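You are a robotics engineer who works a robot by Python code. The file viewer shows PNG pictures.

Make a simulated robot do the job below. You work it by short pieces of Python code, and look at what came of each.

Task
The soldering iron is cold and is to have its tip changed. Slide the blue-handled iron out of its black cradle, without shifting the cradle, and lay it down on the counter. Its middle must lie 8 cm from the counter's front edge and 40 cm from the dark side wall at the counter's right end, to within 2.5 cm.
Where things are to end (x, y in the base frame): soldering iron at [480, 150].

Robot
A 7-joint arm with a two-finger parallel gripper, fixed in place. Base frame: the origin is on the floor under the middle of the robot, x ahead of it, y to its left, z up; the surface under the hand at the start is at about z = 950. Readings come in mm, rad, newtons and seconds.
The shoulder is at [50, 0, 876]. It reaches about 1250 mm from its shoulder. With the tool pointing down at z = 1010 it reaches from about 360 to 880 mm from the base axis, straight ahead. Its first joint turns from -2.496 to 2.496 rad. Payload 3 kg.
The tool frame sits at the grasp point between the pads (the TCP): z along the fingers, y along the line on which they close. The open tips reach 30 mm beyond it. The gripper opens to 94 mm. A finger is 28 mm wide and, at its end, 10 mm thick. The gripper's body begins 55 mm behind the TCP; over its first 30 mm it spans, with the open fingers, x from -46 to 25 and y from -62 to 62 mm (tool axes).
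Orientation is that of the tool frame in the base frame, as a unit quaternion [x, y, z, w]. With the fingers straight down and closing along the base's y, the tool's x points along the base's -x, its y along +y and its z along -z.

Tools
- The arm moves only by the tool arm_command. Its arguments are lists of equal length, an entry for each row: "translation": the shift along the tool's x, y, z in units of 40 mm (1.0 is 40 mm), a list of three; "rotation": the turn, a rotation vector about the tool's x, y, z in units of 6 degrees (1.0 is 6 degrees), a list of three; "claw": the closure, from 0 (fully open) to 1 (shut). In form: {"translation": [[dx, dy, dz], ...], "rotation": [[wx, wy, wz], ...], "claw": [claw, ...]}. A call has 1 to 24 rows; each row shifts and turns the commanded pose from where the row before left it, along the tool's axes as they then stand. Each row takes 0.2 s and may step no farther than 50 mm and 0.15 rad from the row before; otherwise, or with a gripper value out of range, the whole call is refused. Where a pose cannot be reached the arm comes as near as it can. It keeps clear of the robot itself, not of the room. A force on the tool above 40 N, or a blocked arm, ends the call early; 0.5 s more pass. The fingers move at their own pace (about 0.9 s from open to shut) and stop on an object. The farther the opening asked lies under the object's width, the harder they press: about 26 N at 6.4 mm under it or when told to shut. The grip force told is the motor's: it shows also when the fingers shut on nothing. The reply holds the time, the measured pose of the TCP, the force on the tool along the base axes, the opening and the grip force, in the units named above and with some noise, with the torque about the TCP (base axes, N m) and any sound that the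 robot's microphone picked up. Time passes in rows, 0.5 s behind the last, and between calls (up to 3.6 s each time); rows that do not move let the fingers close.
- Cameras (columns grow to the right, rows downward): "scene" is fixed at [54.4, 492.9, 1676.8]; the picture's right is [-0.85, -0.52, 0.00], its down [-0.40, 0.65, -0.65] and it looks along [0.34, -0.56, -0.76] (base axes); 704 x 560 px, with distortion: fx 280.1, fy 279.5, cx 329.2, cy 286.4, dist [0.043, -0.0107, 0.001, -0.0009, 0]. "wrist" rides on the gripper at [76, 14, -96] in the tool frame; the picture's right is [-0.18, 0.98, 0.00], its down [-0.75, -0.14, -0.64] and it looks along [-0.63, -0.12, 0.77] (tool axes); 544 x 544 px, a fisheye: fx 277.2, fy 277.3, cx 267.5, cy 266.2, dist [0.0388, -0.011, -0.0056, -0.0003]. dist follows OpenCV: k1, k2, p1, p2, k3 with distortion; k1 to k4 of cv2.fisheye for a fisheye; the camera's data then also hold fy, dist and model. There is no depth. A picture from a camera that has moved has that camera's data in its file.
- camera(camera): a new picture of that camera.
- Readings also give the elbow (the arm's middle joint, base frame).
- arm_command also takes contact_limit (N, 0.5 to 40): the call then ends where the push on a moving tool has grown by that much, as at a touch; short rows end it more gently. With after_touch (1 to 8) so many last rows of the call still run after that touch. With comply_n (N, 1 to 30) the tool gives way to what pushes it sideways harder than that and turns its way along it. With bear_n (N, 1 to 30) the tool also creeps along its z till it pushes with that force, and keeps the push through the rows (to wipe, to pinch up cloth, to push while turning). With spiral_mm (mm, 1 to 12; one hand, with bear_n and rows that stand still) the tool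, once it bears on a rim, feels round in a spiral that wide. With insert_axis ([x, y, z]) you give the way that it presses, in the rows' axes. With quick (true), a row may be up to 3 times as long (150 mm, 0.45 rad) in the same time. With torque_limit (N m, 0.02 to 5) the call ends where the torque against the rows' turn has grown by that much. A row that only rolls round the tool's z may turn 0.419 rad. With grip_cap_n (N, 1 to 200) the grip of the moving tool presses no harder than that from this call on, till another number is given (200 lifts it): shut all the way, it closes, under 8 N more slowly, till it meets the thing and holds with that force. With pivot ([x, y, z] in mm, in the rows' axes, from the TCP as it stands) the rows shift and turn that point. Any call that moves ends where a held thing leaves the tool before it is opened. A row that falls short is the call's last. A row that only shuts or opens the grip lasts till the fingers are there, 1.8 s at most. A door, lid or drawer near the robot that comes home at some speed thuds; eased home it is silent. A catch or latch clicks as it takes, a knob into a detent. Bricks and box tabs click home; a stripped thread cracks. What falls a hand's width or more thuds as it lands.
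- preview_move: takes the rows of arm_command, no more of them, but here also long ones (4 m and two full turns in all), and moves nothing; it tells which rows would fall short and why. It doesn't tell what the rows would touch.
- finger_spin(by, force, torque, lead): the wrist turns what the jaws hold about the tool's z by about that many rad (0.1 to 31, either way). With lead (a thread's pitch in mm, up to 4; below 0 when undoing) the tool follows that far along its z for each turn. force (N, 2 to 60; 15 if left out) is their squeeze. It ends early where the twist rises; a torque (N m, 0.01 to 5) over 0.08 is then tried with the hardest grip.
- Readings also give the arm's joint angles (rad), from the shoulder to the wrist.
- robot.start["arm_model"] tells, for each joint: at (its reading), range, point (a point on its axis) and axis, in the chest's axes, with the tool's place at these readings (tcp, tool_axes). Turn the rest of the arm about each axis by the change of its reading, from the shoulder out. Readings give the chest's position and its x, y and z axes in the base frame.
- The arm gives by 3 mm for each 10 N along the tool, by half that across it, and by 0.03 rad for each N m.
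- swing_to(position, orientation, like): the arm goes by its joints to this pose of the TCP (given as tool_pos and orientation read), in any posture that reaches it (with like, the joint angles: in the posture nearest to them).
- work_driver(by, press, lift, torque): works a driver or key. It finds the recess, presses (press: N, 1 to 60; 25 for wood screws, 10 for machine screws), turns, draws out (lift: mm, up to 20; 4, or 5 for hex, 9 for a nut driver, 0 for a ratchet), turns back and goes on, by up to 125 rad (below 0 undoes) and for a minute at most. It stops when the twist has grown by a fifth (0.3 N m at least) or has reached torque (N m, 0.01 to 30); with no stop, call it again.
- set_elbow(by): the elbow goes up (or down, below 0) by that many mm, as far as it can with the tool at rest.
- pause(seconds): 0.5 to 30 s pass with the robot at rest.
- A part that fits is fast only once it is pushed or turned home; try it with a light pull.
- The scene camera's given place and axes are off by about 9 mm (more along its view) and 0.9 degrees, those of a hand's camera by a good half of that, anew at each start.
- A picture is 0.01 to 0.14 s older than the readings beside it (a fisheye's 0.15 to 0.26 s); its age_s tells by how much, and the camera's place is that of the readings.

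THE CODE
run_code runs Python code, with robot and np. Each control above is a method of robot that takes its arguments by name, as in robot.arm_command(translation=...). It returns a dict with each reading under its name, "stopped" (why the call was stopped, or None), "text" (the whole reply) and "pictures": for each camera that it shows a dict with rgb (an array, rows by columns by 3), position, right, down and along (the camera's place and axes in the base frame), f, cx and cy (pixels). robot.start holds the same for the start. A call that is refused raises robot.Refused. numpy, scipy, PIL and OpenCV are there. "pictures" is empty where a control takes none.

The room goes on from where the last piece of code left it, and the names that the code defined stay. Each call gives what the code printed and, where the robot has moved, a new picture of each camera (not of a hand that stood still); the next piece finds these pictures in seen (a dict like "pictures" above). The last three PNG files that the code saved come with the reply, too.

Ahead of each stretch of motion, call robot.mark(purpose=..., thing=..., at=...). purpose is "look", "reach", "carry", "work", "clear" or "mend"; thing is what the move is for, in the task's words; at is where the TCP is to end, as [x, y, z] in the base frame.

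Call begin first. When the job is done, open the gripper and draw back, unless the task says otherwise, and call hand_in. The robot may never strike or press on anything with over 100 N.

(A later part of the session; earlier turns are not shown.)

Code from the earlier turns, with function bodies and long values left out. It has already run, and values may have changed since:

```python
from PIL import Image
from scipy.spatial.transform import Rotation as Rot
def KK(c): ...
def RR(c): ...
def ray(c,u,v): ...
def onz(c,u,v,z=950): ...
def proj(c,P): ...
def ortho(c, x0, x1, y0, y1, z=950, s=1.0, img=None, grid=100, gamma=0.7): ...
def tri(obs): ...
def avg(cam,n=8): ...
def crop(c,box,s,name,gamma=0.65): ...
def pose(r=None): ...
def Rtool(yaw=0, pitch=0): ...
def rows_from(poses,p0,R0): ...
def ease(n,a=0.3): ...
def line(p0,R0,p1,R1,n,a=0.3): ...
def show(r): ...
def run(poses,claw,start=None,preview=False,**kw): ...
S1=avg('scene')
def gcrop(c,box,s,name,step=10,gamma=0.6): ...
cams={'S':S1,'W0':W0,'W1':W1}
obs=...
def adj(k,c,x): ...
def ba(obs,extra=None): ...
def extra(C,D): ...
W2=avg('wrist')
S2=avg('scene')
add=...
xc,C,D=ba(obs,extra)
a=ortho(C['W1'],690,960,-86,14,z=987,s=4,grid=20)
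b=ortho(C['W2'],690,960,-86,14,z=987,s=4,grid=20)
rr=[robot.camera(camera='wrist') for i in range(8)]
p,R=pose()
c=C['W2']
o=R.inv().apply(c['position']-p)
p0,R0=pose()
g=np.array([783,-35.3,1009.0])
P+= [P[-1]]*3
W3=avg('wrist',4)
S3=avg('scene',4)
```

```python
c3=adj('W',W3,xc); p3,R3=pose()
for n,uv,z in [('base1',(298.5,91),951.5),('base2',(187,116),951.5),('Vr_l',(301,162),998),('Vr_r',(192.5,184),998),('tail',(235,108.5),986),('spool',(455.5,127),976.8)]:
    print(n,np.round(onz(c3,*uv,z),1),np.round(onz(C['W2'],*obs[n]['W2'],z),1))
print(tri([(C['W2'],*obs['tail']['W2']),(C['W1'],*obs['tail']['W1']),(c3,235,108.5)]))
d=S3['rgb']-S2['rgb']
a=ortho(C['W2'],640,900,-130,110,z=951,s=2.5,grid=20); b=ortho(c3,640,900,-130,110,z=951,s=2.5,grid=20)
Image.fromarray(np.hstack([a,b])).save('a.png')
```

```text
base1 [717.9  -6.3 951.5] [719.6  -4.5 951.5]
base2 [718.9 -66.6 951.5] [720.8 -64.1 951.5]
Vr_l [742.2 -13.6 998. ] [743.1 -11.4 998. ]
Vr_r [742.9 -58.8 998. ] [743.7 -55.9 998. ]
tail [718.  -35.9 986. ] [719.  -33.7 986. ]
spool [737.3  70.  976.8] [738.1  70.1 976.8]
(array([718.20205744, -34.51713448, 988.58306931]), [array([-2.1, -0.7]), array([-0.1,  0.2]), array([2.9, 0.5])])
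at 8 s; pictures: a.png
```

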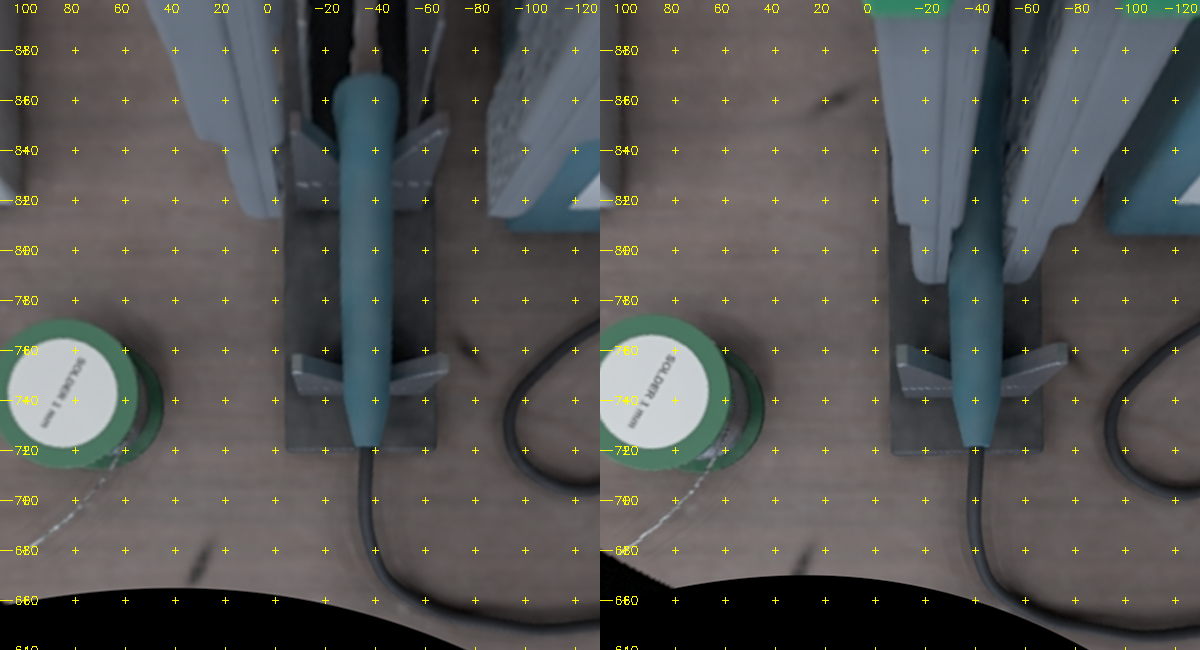

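```python
from scipy.interpolate import CubicSpline, PchipInterpolator
def curve(pts,n,a=0.3):
    pts=np.array(pts,float); d=np.r_[0,np.cumsum(np.linalg.norm(np.diff(pts,axis=0),axis=1))]
    f=PchipInterpolator(d,pts); return f(ease(n,a)*d[-1])
p0,R0=pose()
robot.mark(purpose="work",thing="soldering iron",at=[655,-37,1052])
pts=curve([p0,p0+[-1,0,14],p0+[-8,0,26],p0+[-28,0,32],p0+[-80,0,37],[655,p0[1],1052]],12,a=0.45)
print(np.round(pts-p0,1))
r=run([(q,R0) for q in pts],1)
W4=avg('wrist',4); S4=avg('scene',4)
gcrop(S4,(195,200,345,330),8,'b.png')
```

```text
[[  -0.     0.     2.8]
 [  -0.6    0.    10.7]
 [  -4.7    0.    22.6]
 [ -17.5    0.    29.9]
 [ -35.7    0.    33.1]
 [ -54.3    0.    34.8]
 [ -72.9    0.    36.3]
 [ -90.8    0.    38.2]
 [-106.5    0.    40.1]
 [-118.7    0.    41.7]
 [-126.5    0.    42.7]
 [-129.2    0.    43.1]]
rows 12 max step 18.7 max turn 0.0
t: 10.4
tool_pos: [654.6, -36.1, 1052.4]
orientation: [0.0, 1.0, 0.0, -0.002]
force: [0.7, -0.2, -0.3]
ft_torque: [0.0, 0.0, 0.05]
gripper_width: 15.6
gripper_force: 25.6
joint angles: [-0.288, 0.143, 0.297, 0.333, -0.55, 0.449, 0.152]
elbow: [411.1, -73.6, 1407.4]
joints allow a turn about the tool's z of: [3.142, -3.142]
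chest position: [0.7, 1.0, 961.1]
chest axes: [[1.0, -0.0002, -0.0001], [0.0002, 1.0, 0.0], [0.0001, 0.0, 1.0]]
at 10 s; pictures: scene, wrist, b.png
```

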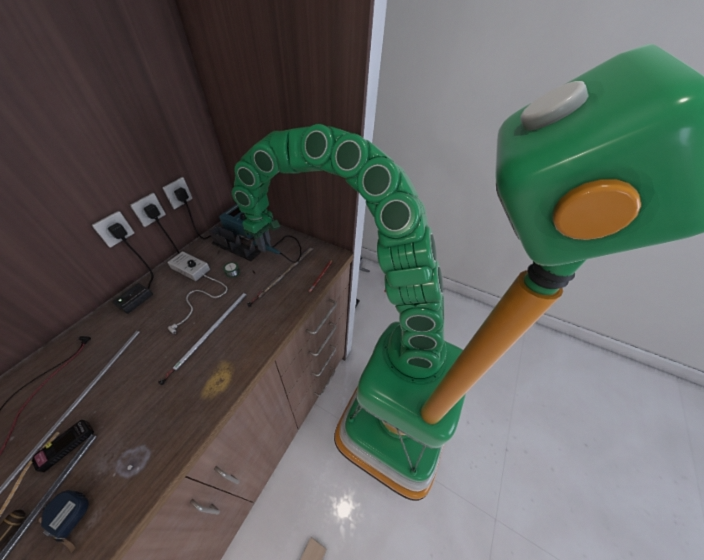

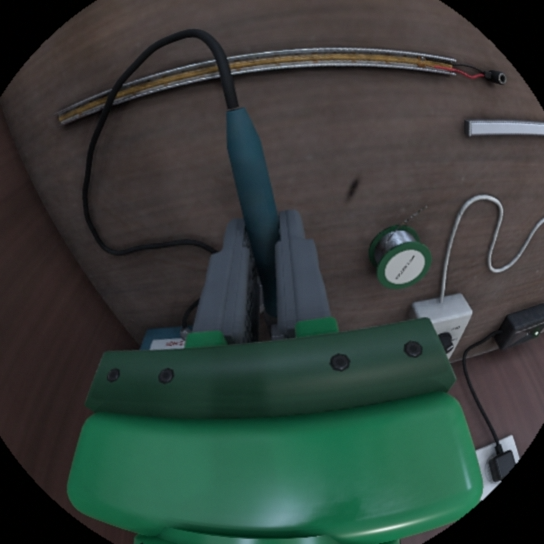

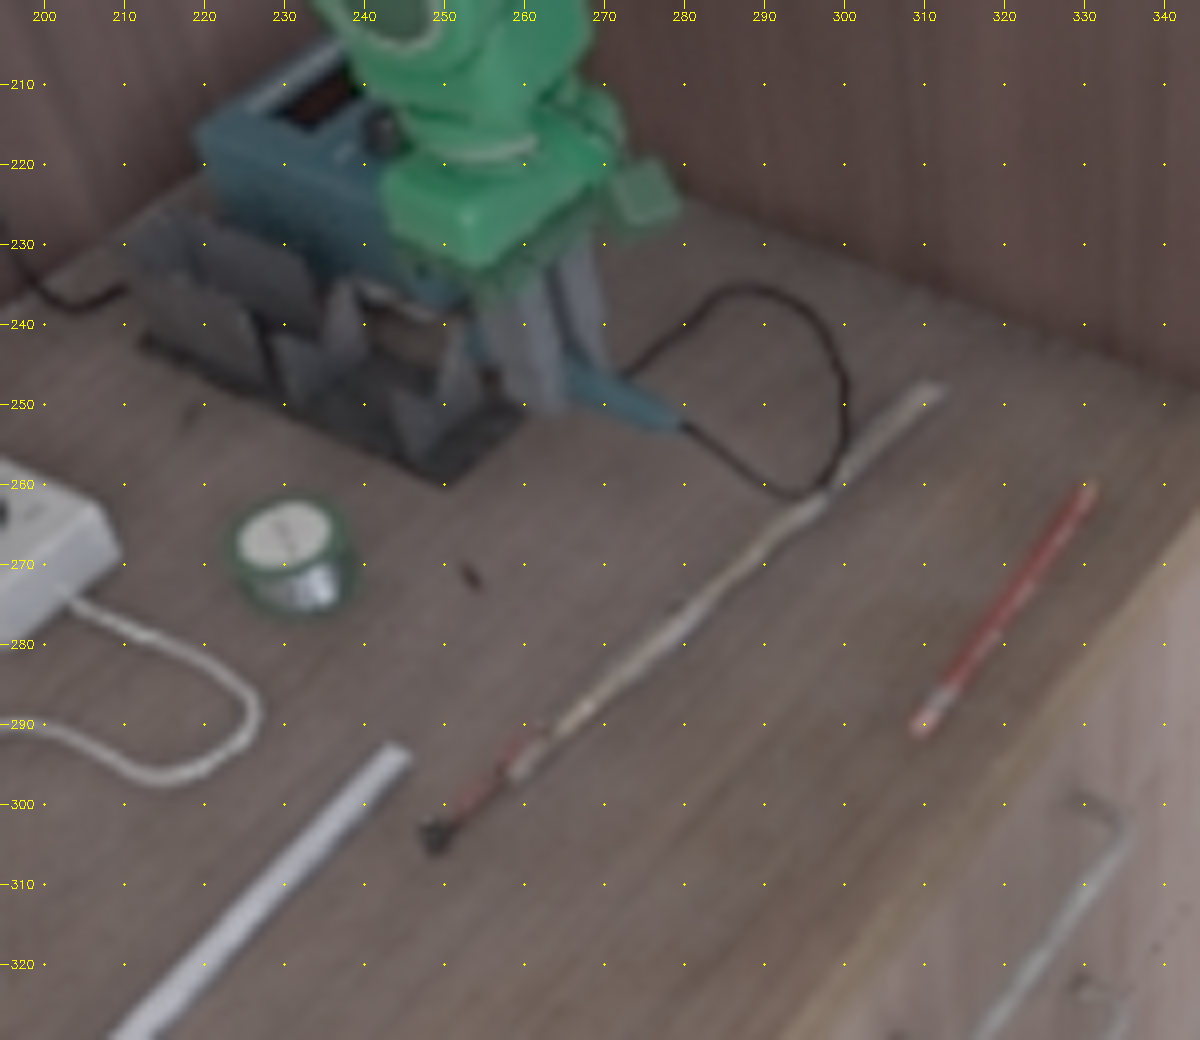

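```python
p0,R0=pose()
n=12
pts=curve([p0,[610,4,1056],[530,76,1048],[490,112,1024],[480,121,996]],n,a=0.3)
ss=ease(n-1,0.15).tolist()+[1]
R1=Rtool(90); rv=(R0.inv()*R1).as_rotvec()
n=15
pts=curve([p0,[610,4,1056],[530,76,1048],[490,112,1024],[480,121,996]],n,a=0.3)
ss=ease(n-1,0.2).tolist()+[1]
P=[(q,R0*Rot.from_rotvec(rv*s)) for q,s in zip(pts,ss)]
for q,Q in P: print(np.round(q),np.round(q+Q.apply([-130,0,23])),np.round(q+Q.apply([66,0,23])))
run(P+[(np.array([480,121,978.]),R1)],1,preview=True)
```

```text
[ 652.  -34. 1053.] [ 782.  -29. 1029.] [ 586.  -36. 1030.]
[ 644.  -26. 1054.] [ 772.   -9. 1030.] [ 578.  -35. 1031.]
[ 631.  -15. 1055.] [ 757.   18. 1032.] [ 567.  -32. 1032.]
[ 6.160e+02 -1.000e+00  1.056e+03] [ 736.   48. 1033.] [ 555.  -27. 1033.]
[ 600.   13. 1056.] [ 712.   78. 1032.] [ 542.  -20. 1033.]
[ 583.   28. 1055.] [ 686.  107. 1032.] [ 531.  -12. 1032.]
[ 567.   43. 1053.] [ 658.  135. 1030.] [ 520.   -4. 1031.]
[ 550.   58. 1051.] [ 629.  161. 1028.] [ 510.    5. 1029.]
[ 534.   72. 1049.] [ 599.  185. 1026.] [ 501.   15. 1026.]
[ 518.   87. 1044.] [ 568.  207. 1021.] [ 493.   26. 1021.]
[ 502.  101. 1035.] [ 535.  227. 1012.] [ 485.   38. 1012.]
[ 490.  112. 1024.] [ 507.  241. 1001.] [ 481.   46. 1001.]
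[ 484.  118. 1011.] [489. 247. 988.] [482.  52. 988.]
[ 481.  120. 1000.] [481. 250. 977.] [481.  54. 977.]
[480. 121. 996.] [480. 251. 973.] [480.  55. 973.]
rows 16 max step 23.6 max turn 0.131
every row is in reach
at 10 s; pictures: scene, wrist
```

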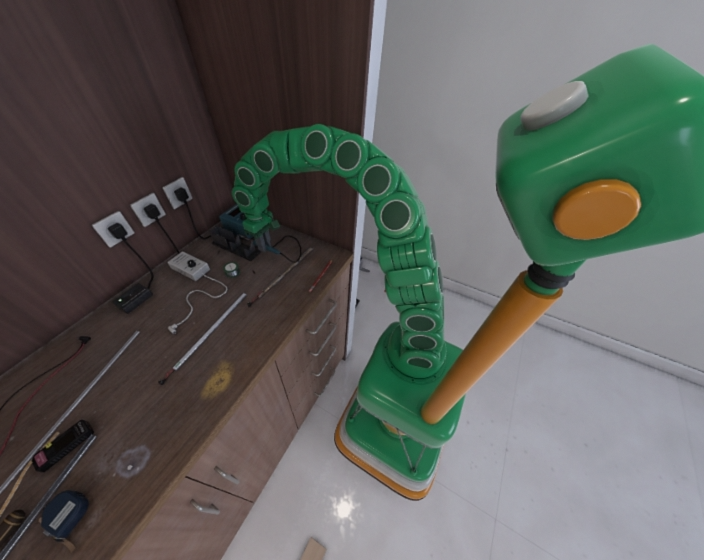

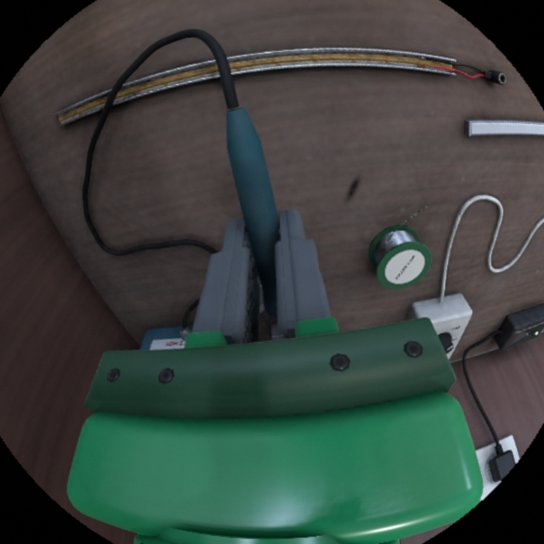

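```python
robot.mark(purpose="carry",thing="soldering iron",at=[480,121,984])
r=run(P,1)
W5=avg('wrist',4); S5=avg('scene',4)
c5=adj('W',W5,xc); s5=adj('S',S5,xc)
Image.fromarray(ortho(c5,350,900,-300,400,z=950,s=1.6,grid=50)).save('a.png')
Image.fromarray(ortho(s5,350,1000,-300,400,z=950,s=1.6,grid=50)).save('b.png')
```

```text
rows 15 max step 23.6 max turn 0.131
t: 13.7
tool_pos: [478.7, 120.3, 995.1]
orientation: [-0.705, 0.709, -0.003, -0.001]
force: [0.2, 0.1, 0.6]
ft_torque: [-0.03, 0.0, -0.03]
gripper_width: 15.9
gripper_force: 25.6
joint angles: [-0.443, 0.042, 0.351, 0.524, -0.831, 0.354, -0.738]
elbow: [336.4, -36.3, 1400.0]
joints allow a turn about the tool's z of: [4.887, -2.443]
chest position: [0.6, 1.0, 961.1]
chest axes: [[1.0, -0.0002, -0.0001], [0.0002, 1.0, 0.0], [0.0001, 0.0, 1.0]]
at 14 s; pictures: scene, wrist, a.png, b.png
```

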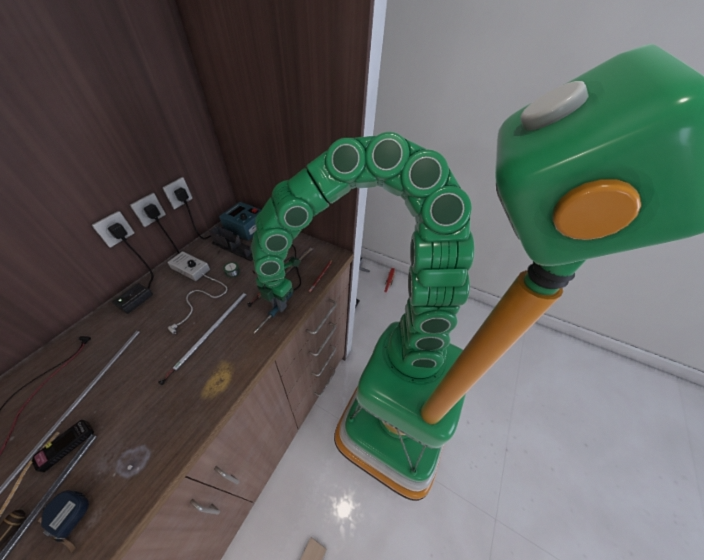

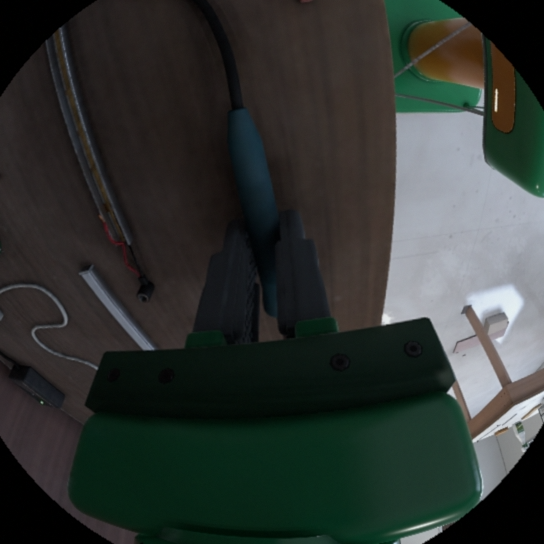

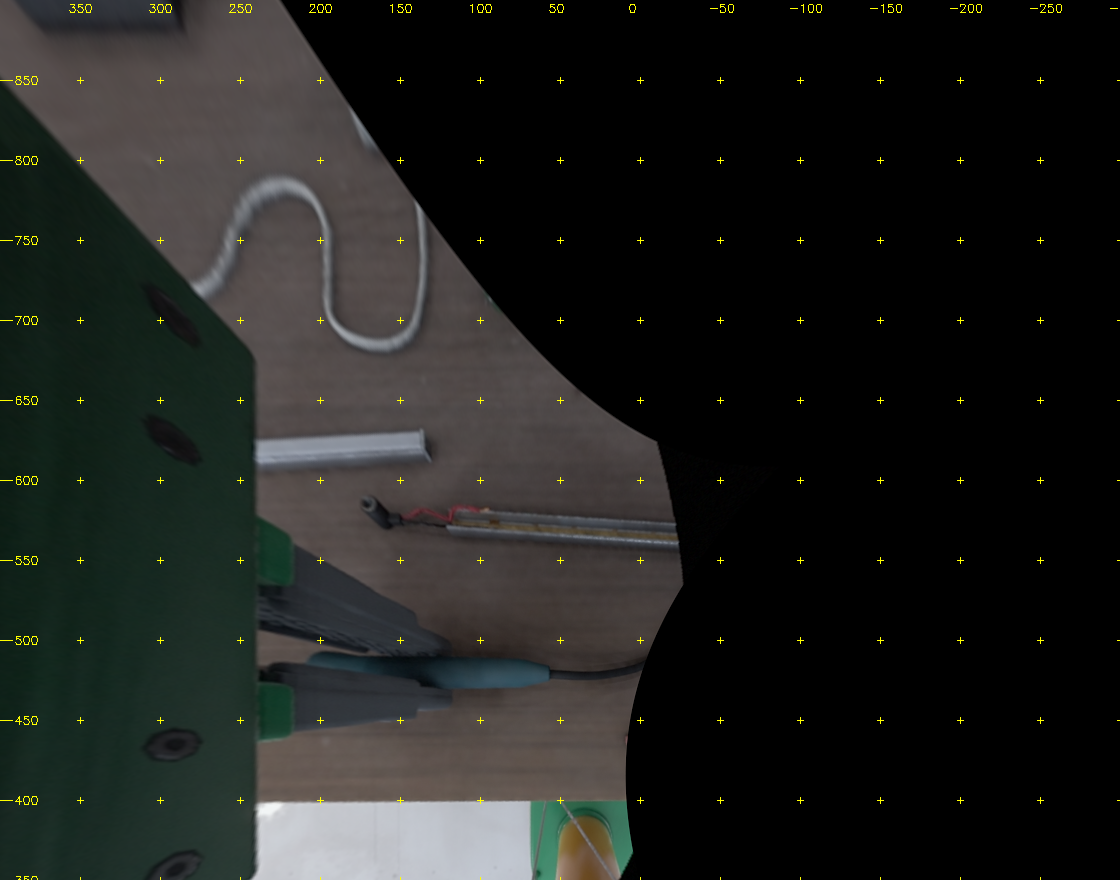

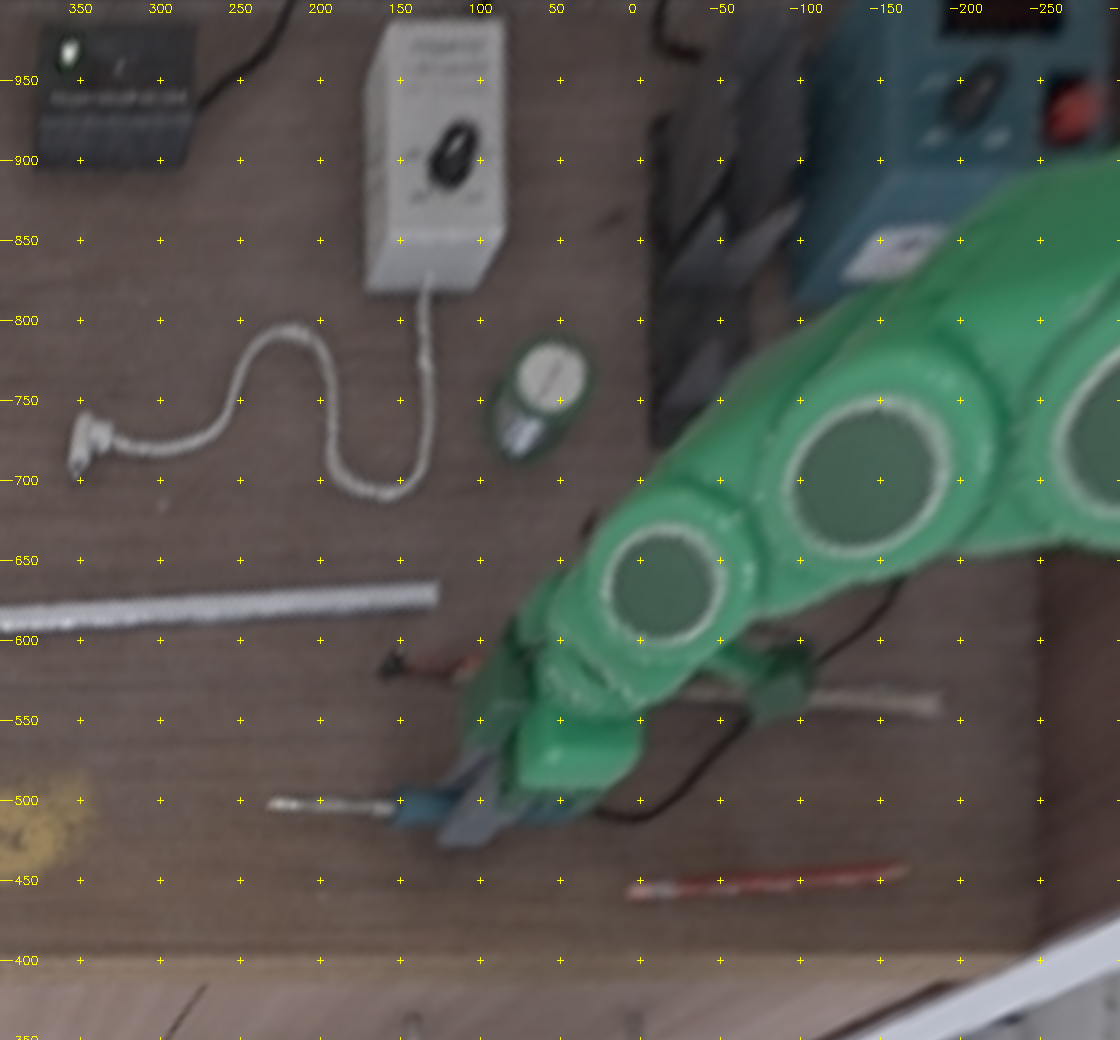

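```python
p0,R0=pose()
P=[(np.array([p0[0]+min(1,(i+1)/2)*1.0,p0[1]+min(1,(i+1)/2)*0.7,z]),R0) for i,z in enumerate([991,987.5,985.5,984,982.5,981,979.5,978])]
r=run(P,1,contact_limit=2.5)
W6=avg('wrist',4); S6=avg('scene',4)
gcrop(W6,(150,20,390,350),4,'a.png',step=20,gamma=0.5)
gcrop(S6,(235,265,325,350),12,'b.png')
```

```text
rows 8 max step 4.1 max turn 0.0
t: 15.8
tool_pos: [482.6, 122.2, 981.2]
orientation: [-0.705, 0.709, -0.004, -0.001]
force: [-0.1, 0.7, 0.0]
ft_torque: [-0.08, -0.02, 0.0]
gripper_width: 15.5
gripper_force: 25.9
joint angles: [-0.435, 0.052, 0.34, 0.529, -0.834, 0.339, -0.73]
elbow: [342.1, -28.4, 1399.0]
joints allow a turn about the tool's z of: [4.887, -2.443]
chest position: [0.6, 1.0, 961.1]
chest axes: [[1.0, -0.0002, 0.0], [0.0002, 1.0, 0.0], [0.0, 0.0, 1.0]]
stopped in row 8: the force on the tool changed by as much as was asked; the commanded pose now lies on the row's line, as far along as the tool got
at 16 s; pictures: scene, wrist, a.png, b.png
```

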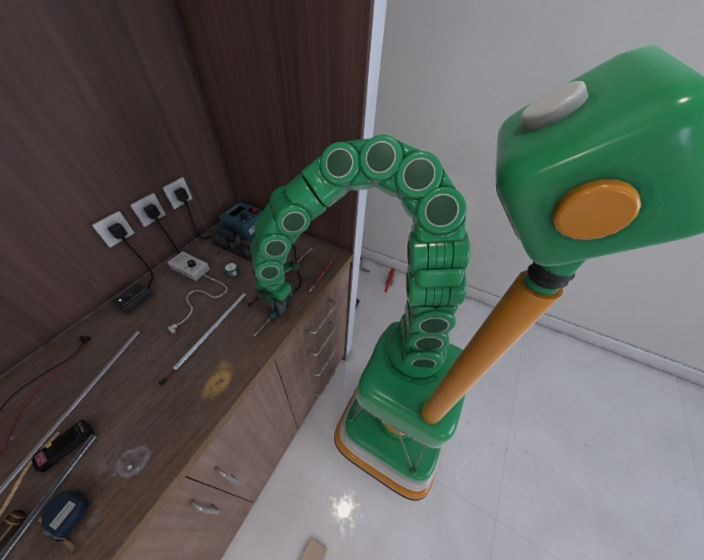

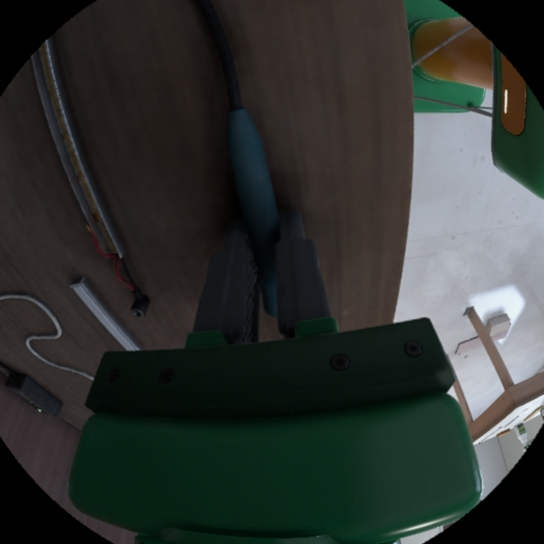

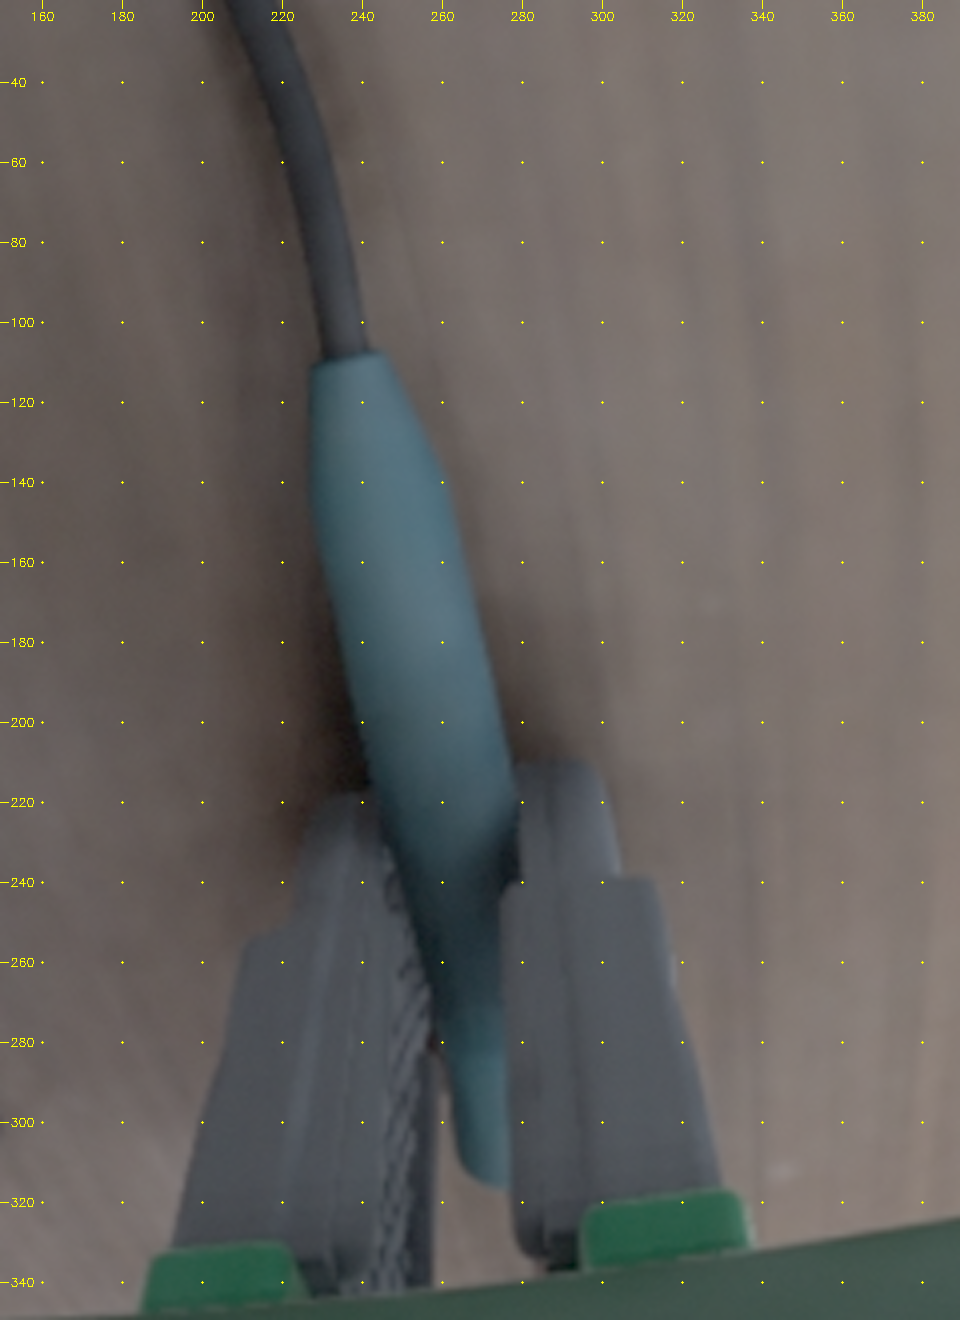

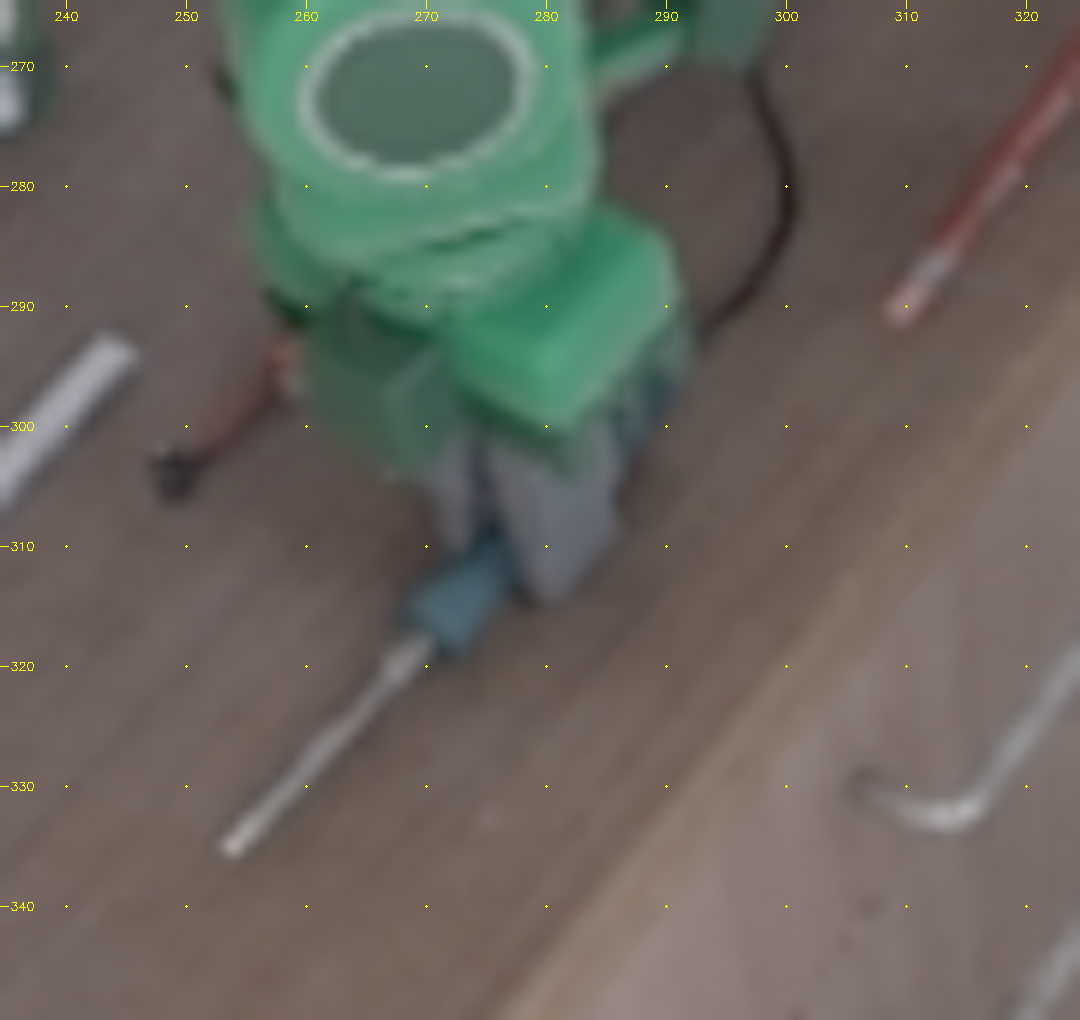

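```python
p0,R0=pose()
robot.mark(purpose="clear",thing="soldering iron",at=[482,122,1125])
P=[(p0,R0)]*3+line(p0,R0,[p0[0],p0[1],1125],R0,7,a=0.45)
r=run(P,[0.8,0.7,0.6,0.5,0.35,0.2,0.05,0,0,0])
W7=avg('wrist',4); S7=avg('scene',6)
c7=adj('W',W7,xc); s7=adj('S',S7,xc)
Image.fromarray(ortho(c7,350,700,-100,350,z=959,s=2.5,grid=50,gamma=0.55)).save('a.png')
Image.fromarray(ortho(s7,350,1000,-300,400,z=959,s=1.6,grid=50)).save('b.png')
```

```text
rows 10 max step 30.5 max turn 0.0
t: 18.4
tool_pos: [481.6, 121.1, 1125.0]
orientation: [-0.704, 0.71, -0.003, -0.001]
force: [0.2, -0.4, 0.2]
ft_torque: [0.03, 0.02, 0.04]
gripper_width: 93.9
gripper_force: 0.1
joint angles: [-0.614, -0.007, 0.363, 0.44, -0.737, 0.483, -0.824]
elbow: [293.7, -49.5, 1452.2]
joints allow a turn about the tool's z of: [4.887, -2.269]
chest position: [0.6, 1.0, 961.1]
chest axes: [[1.0, -0.0002, -0.0001], [0.0002, 1.0, 0.0], [0.0001, 0.0, 1.0]]
at 18 s; pictures: scene, wrist, a.png, b.png
```

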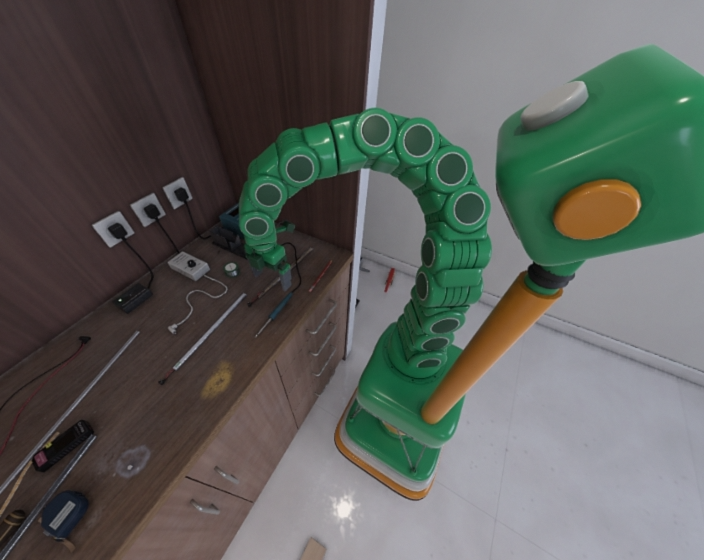

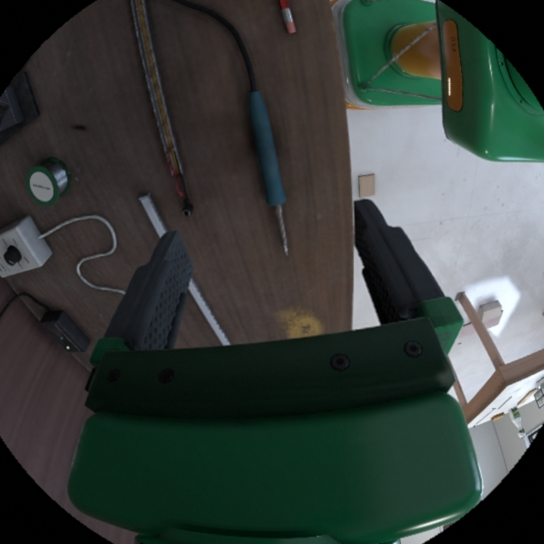

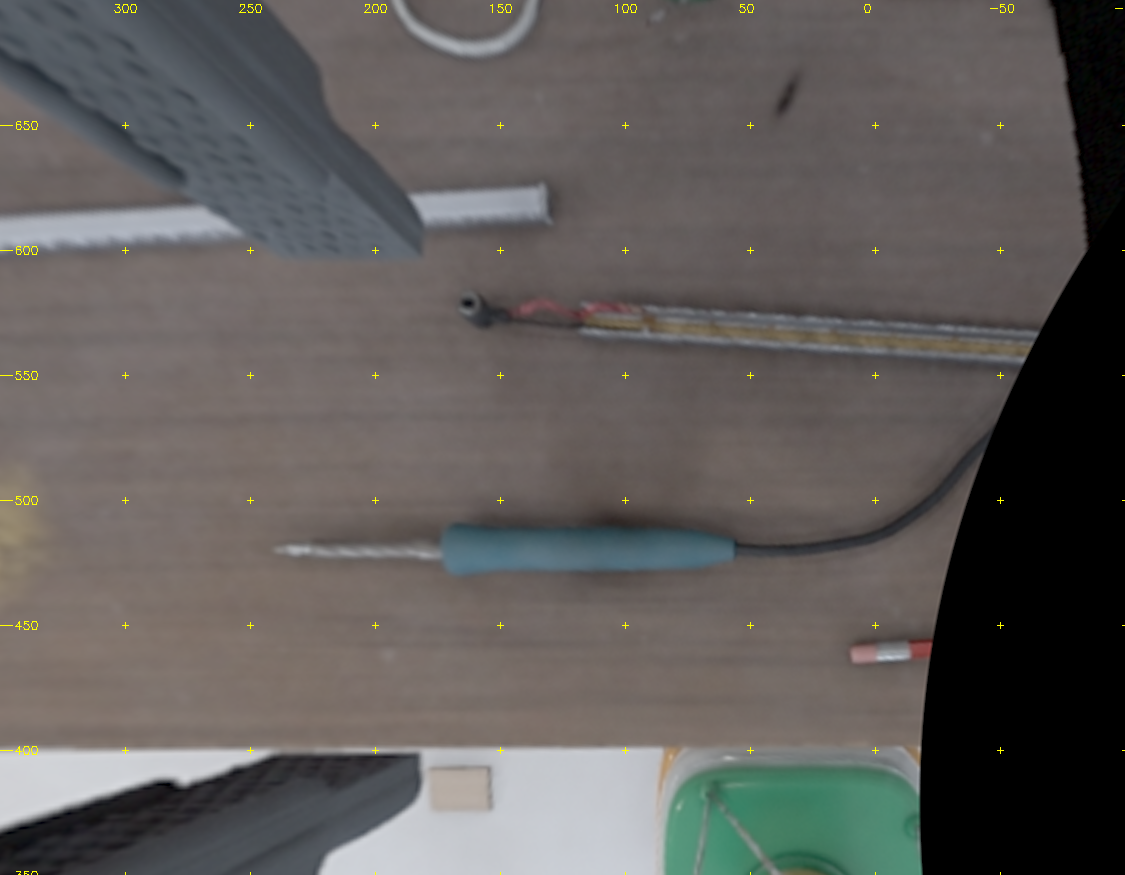

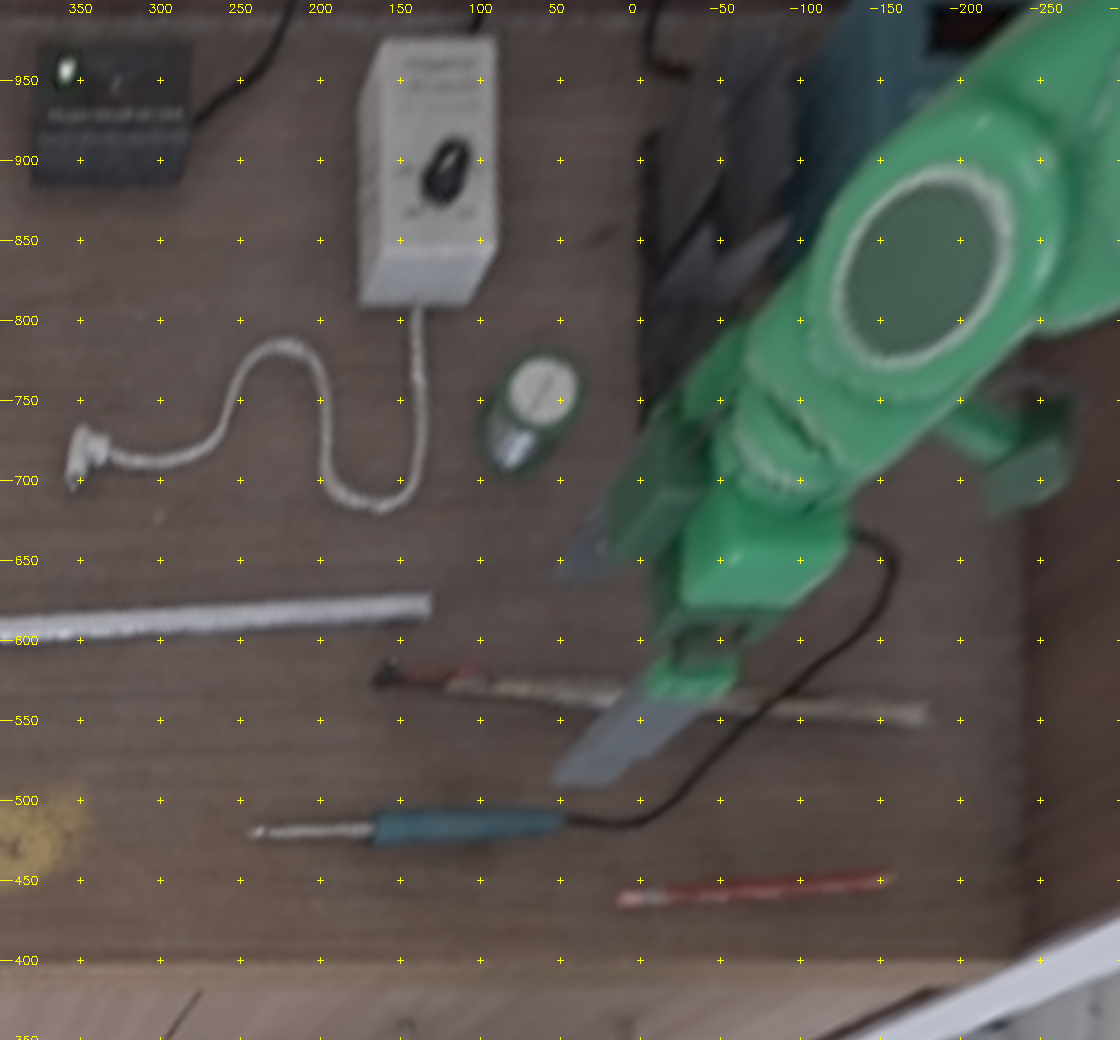

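```python
W8=avg('wrist',4); S8=avg('scene',6)
gcrop(W8,(225,70,315,270),6,'a.png',gamma=0.5)
gcrop(S8,(240,275,320,345),12,'b.png')
a=crop(S1,(100,170,360,400),3,None); b=crop(S8,(100,170,360,400),3,None)
Image.fromarray(np.hstack([a,b])).save('c.png')
print(np.abs(W8['rgb']-W7['rgb'])[80:260,240:300].max())
```

```text
4.75
at 18 s; pictures: a.png, b.png, c.png
```

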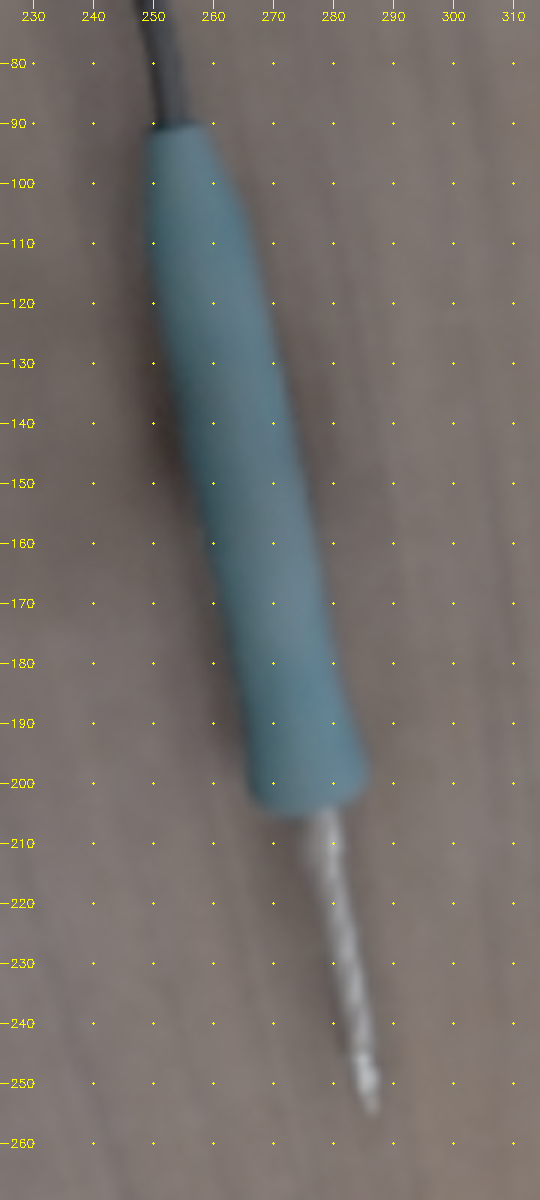

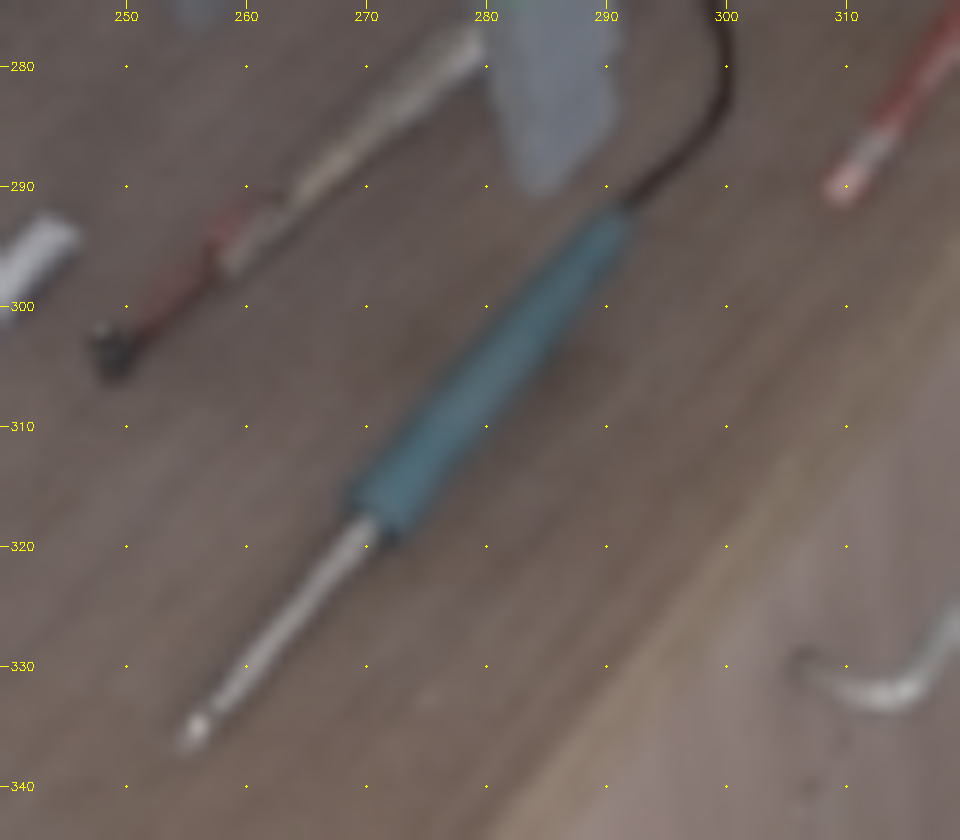

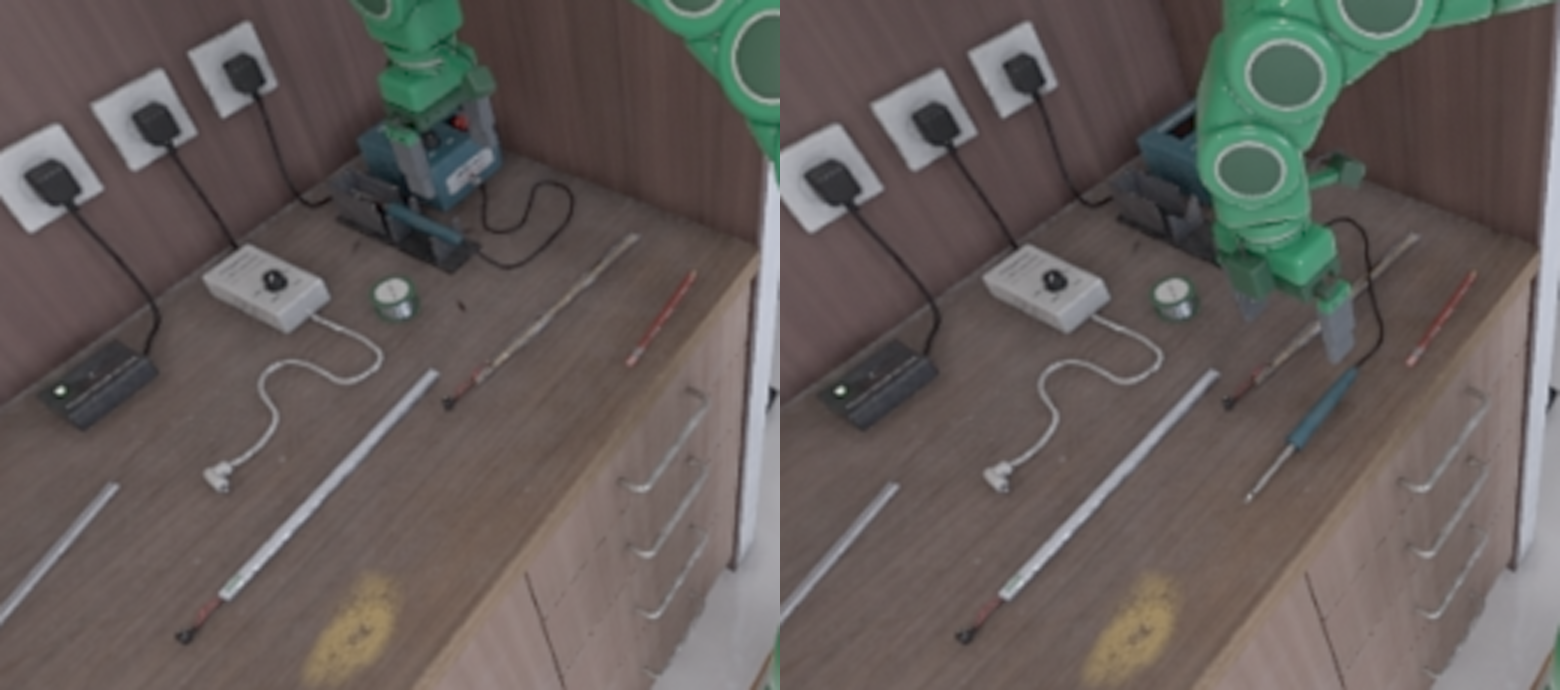

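```python
c8=adj('W',W8,xc); s8=adj('S',S8,xc)
t1=tri([(c8,254,90.3),(s8,291.3,292.2)]); t2=tri([(c8,286.6,255),(s8,254.7,337)])
print(t1,t2,(t1[0]+t2[0])/2)
print(onz(c8,254,90.3,962),onz(c8,286.6,255,955))
```

```text
(array([479.69151707,  55.64996576, 972.267702  ]), [array([-0.4,  0.5]), array([ 0.2, -0. ])]) (array([480.98420019, 243.74303931, 955.2223462 ]), [array([-0.3,  0.3]), array([0.2, 0. ])]) [480.33785863 149.69650254 963.7450241 ]
[479.82064218  55.79313219 962.        ] [480.51294232 243.54240897 955.        ]
at 18 s; pictures: none, as the robot has not moved
```

Request:
hand_in()

```text
Handed in.
```

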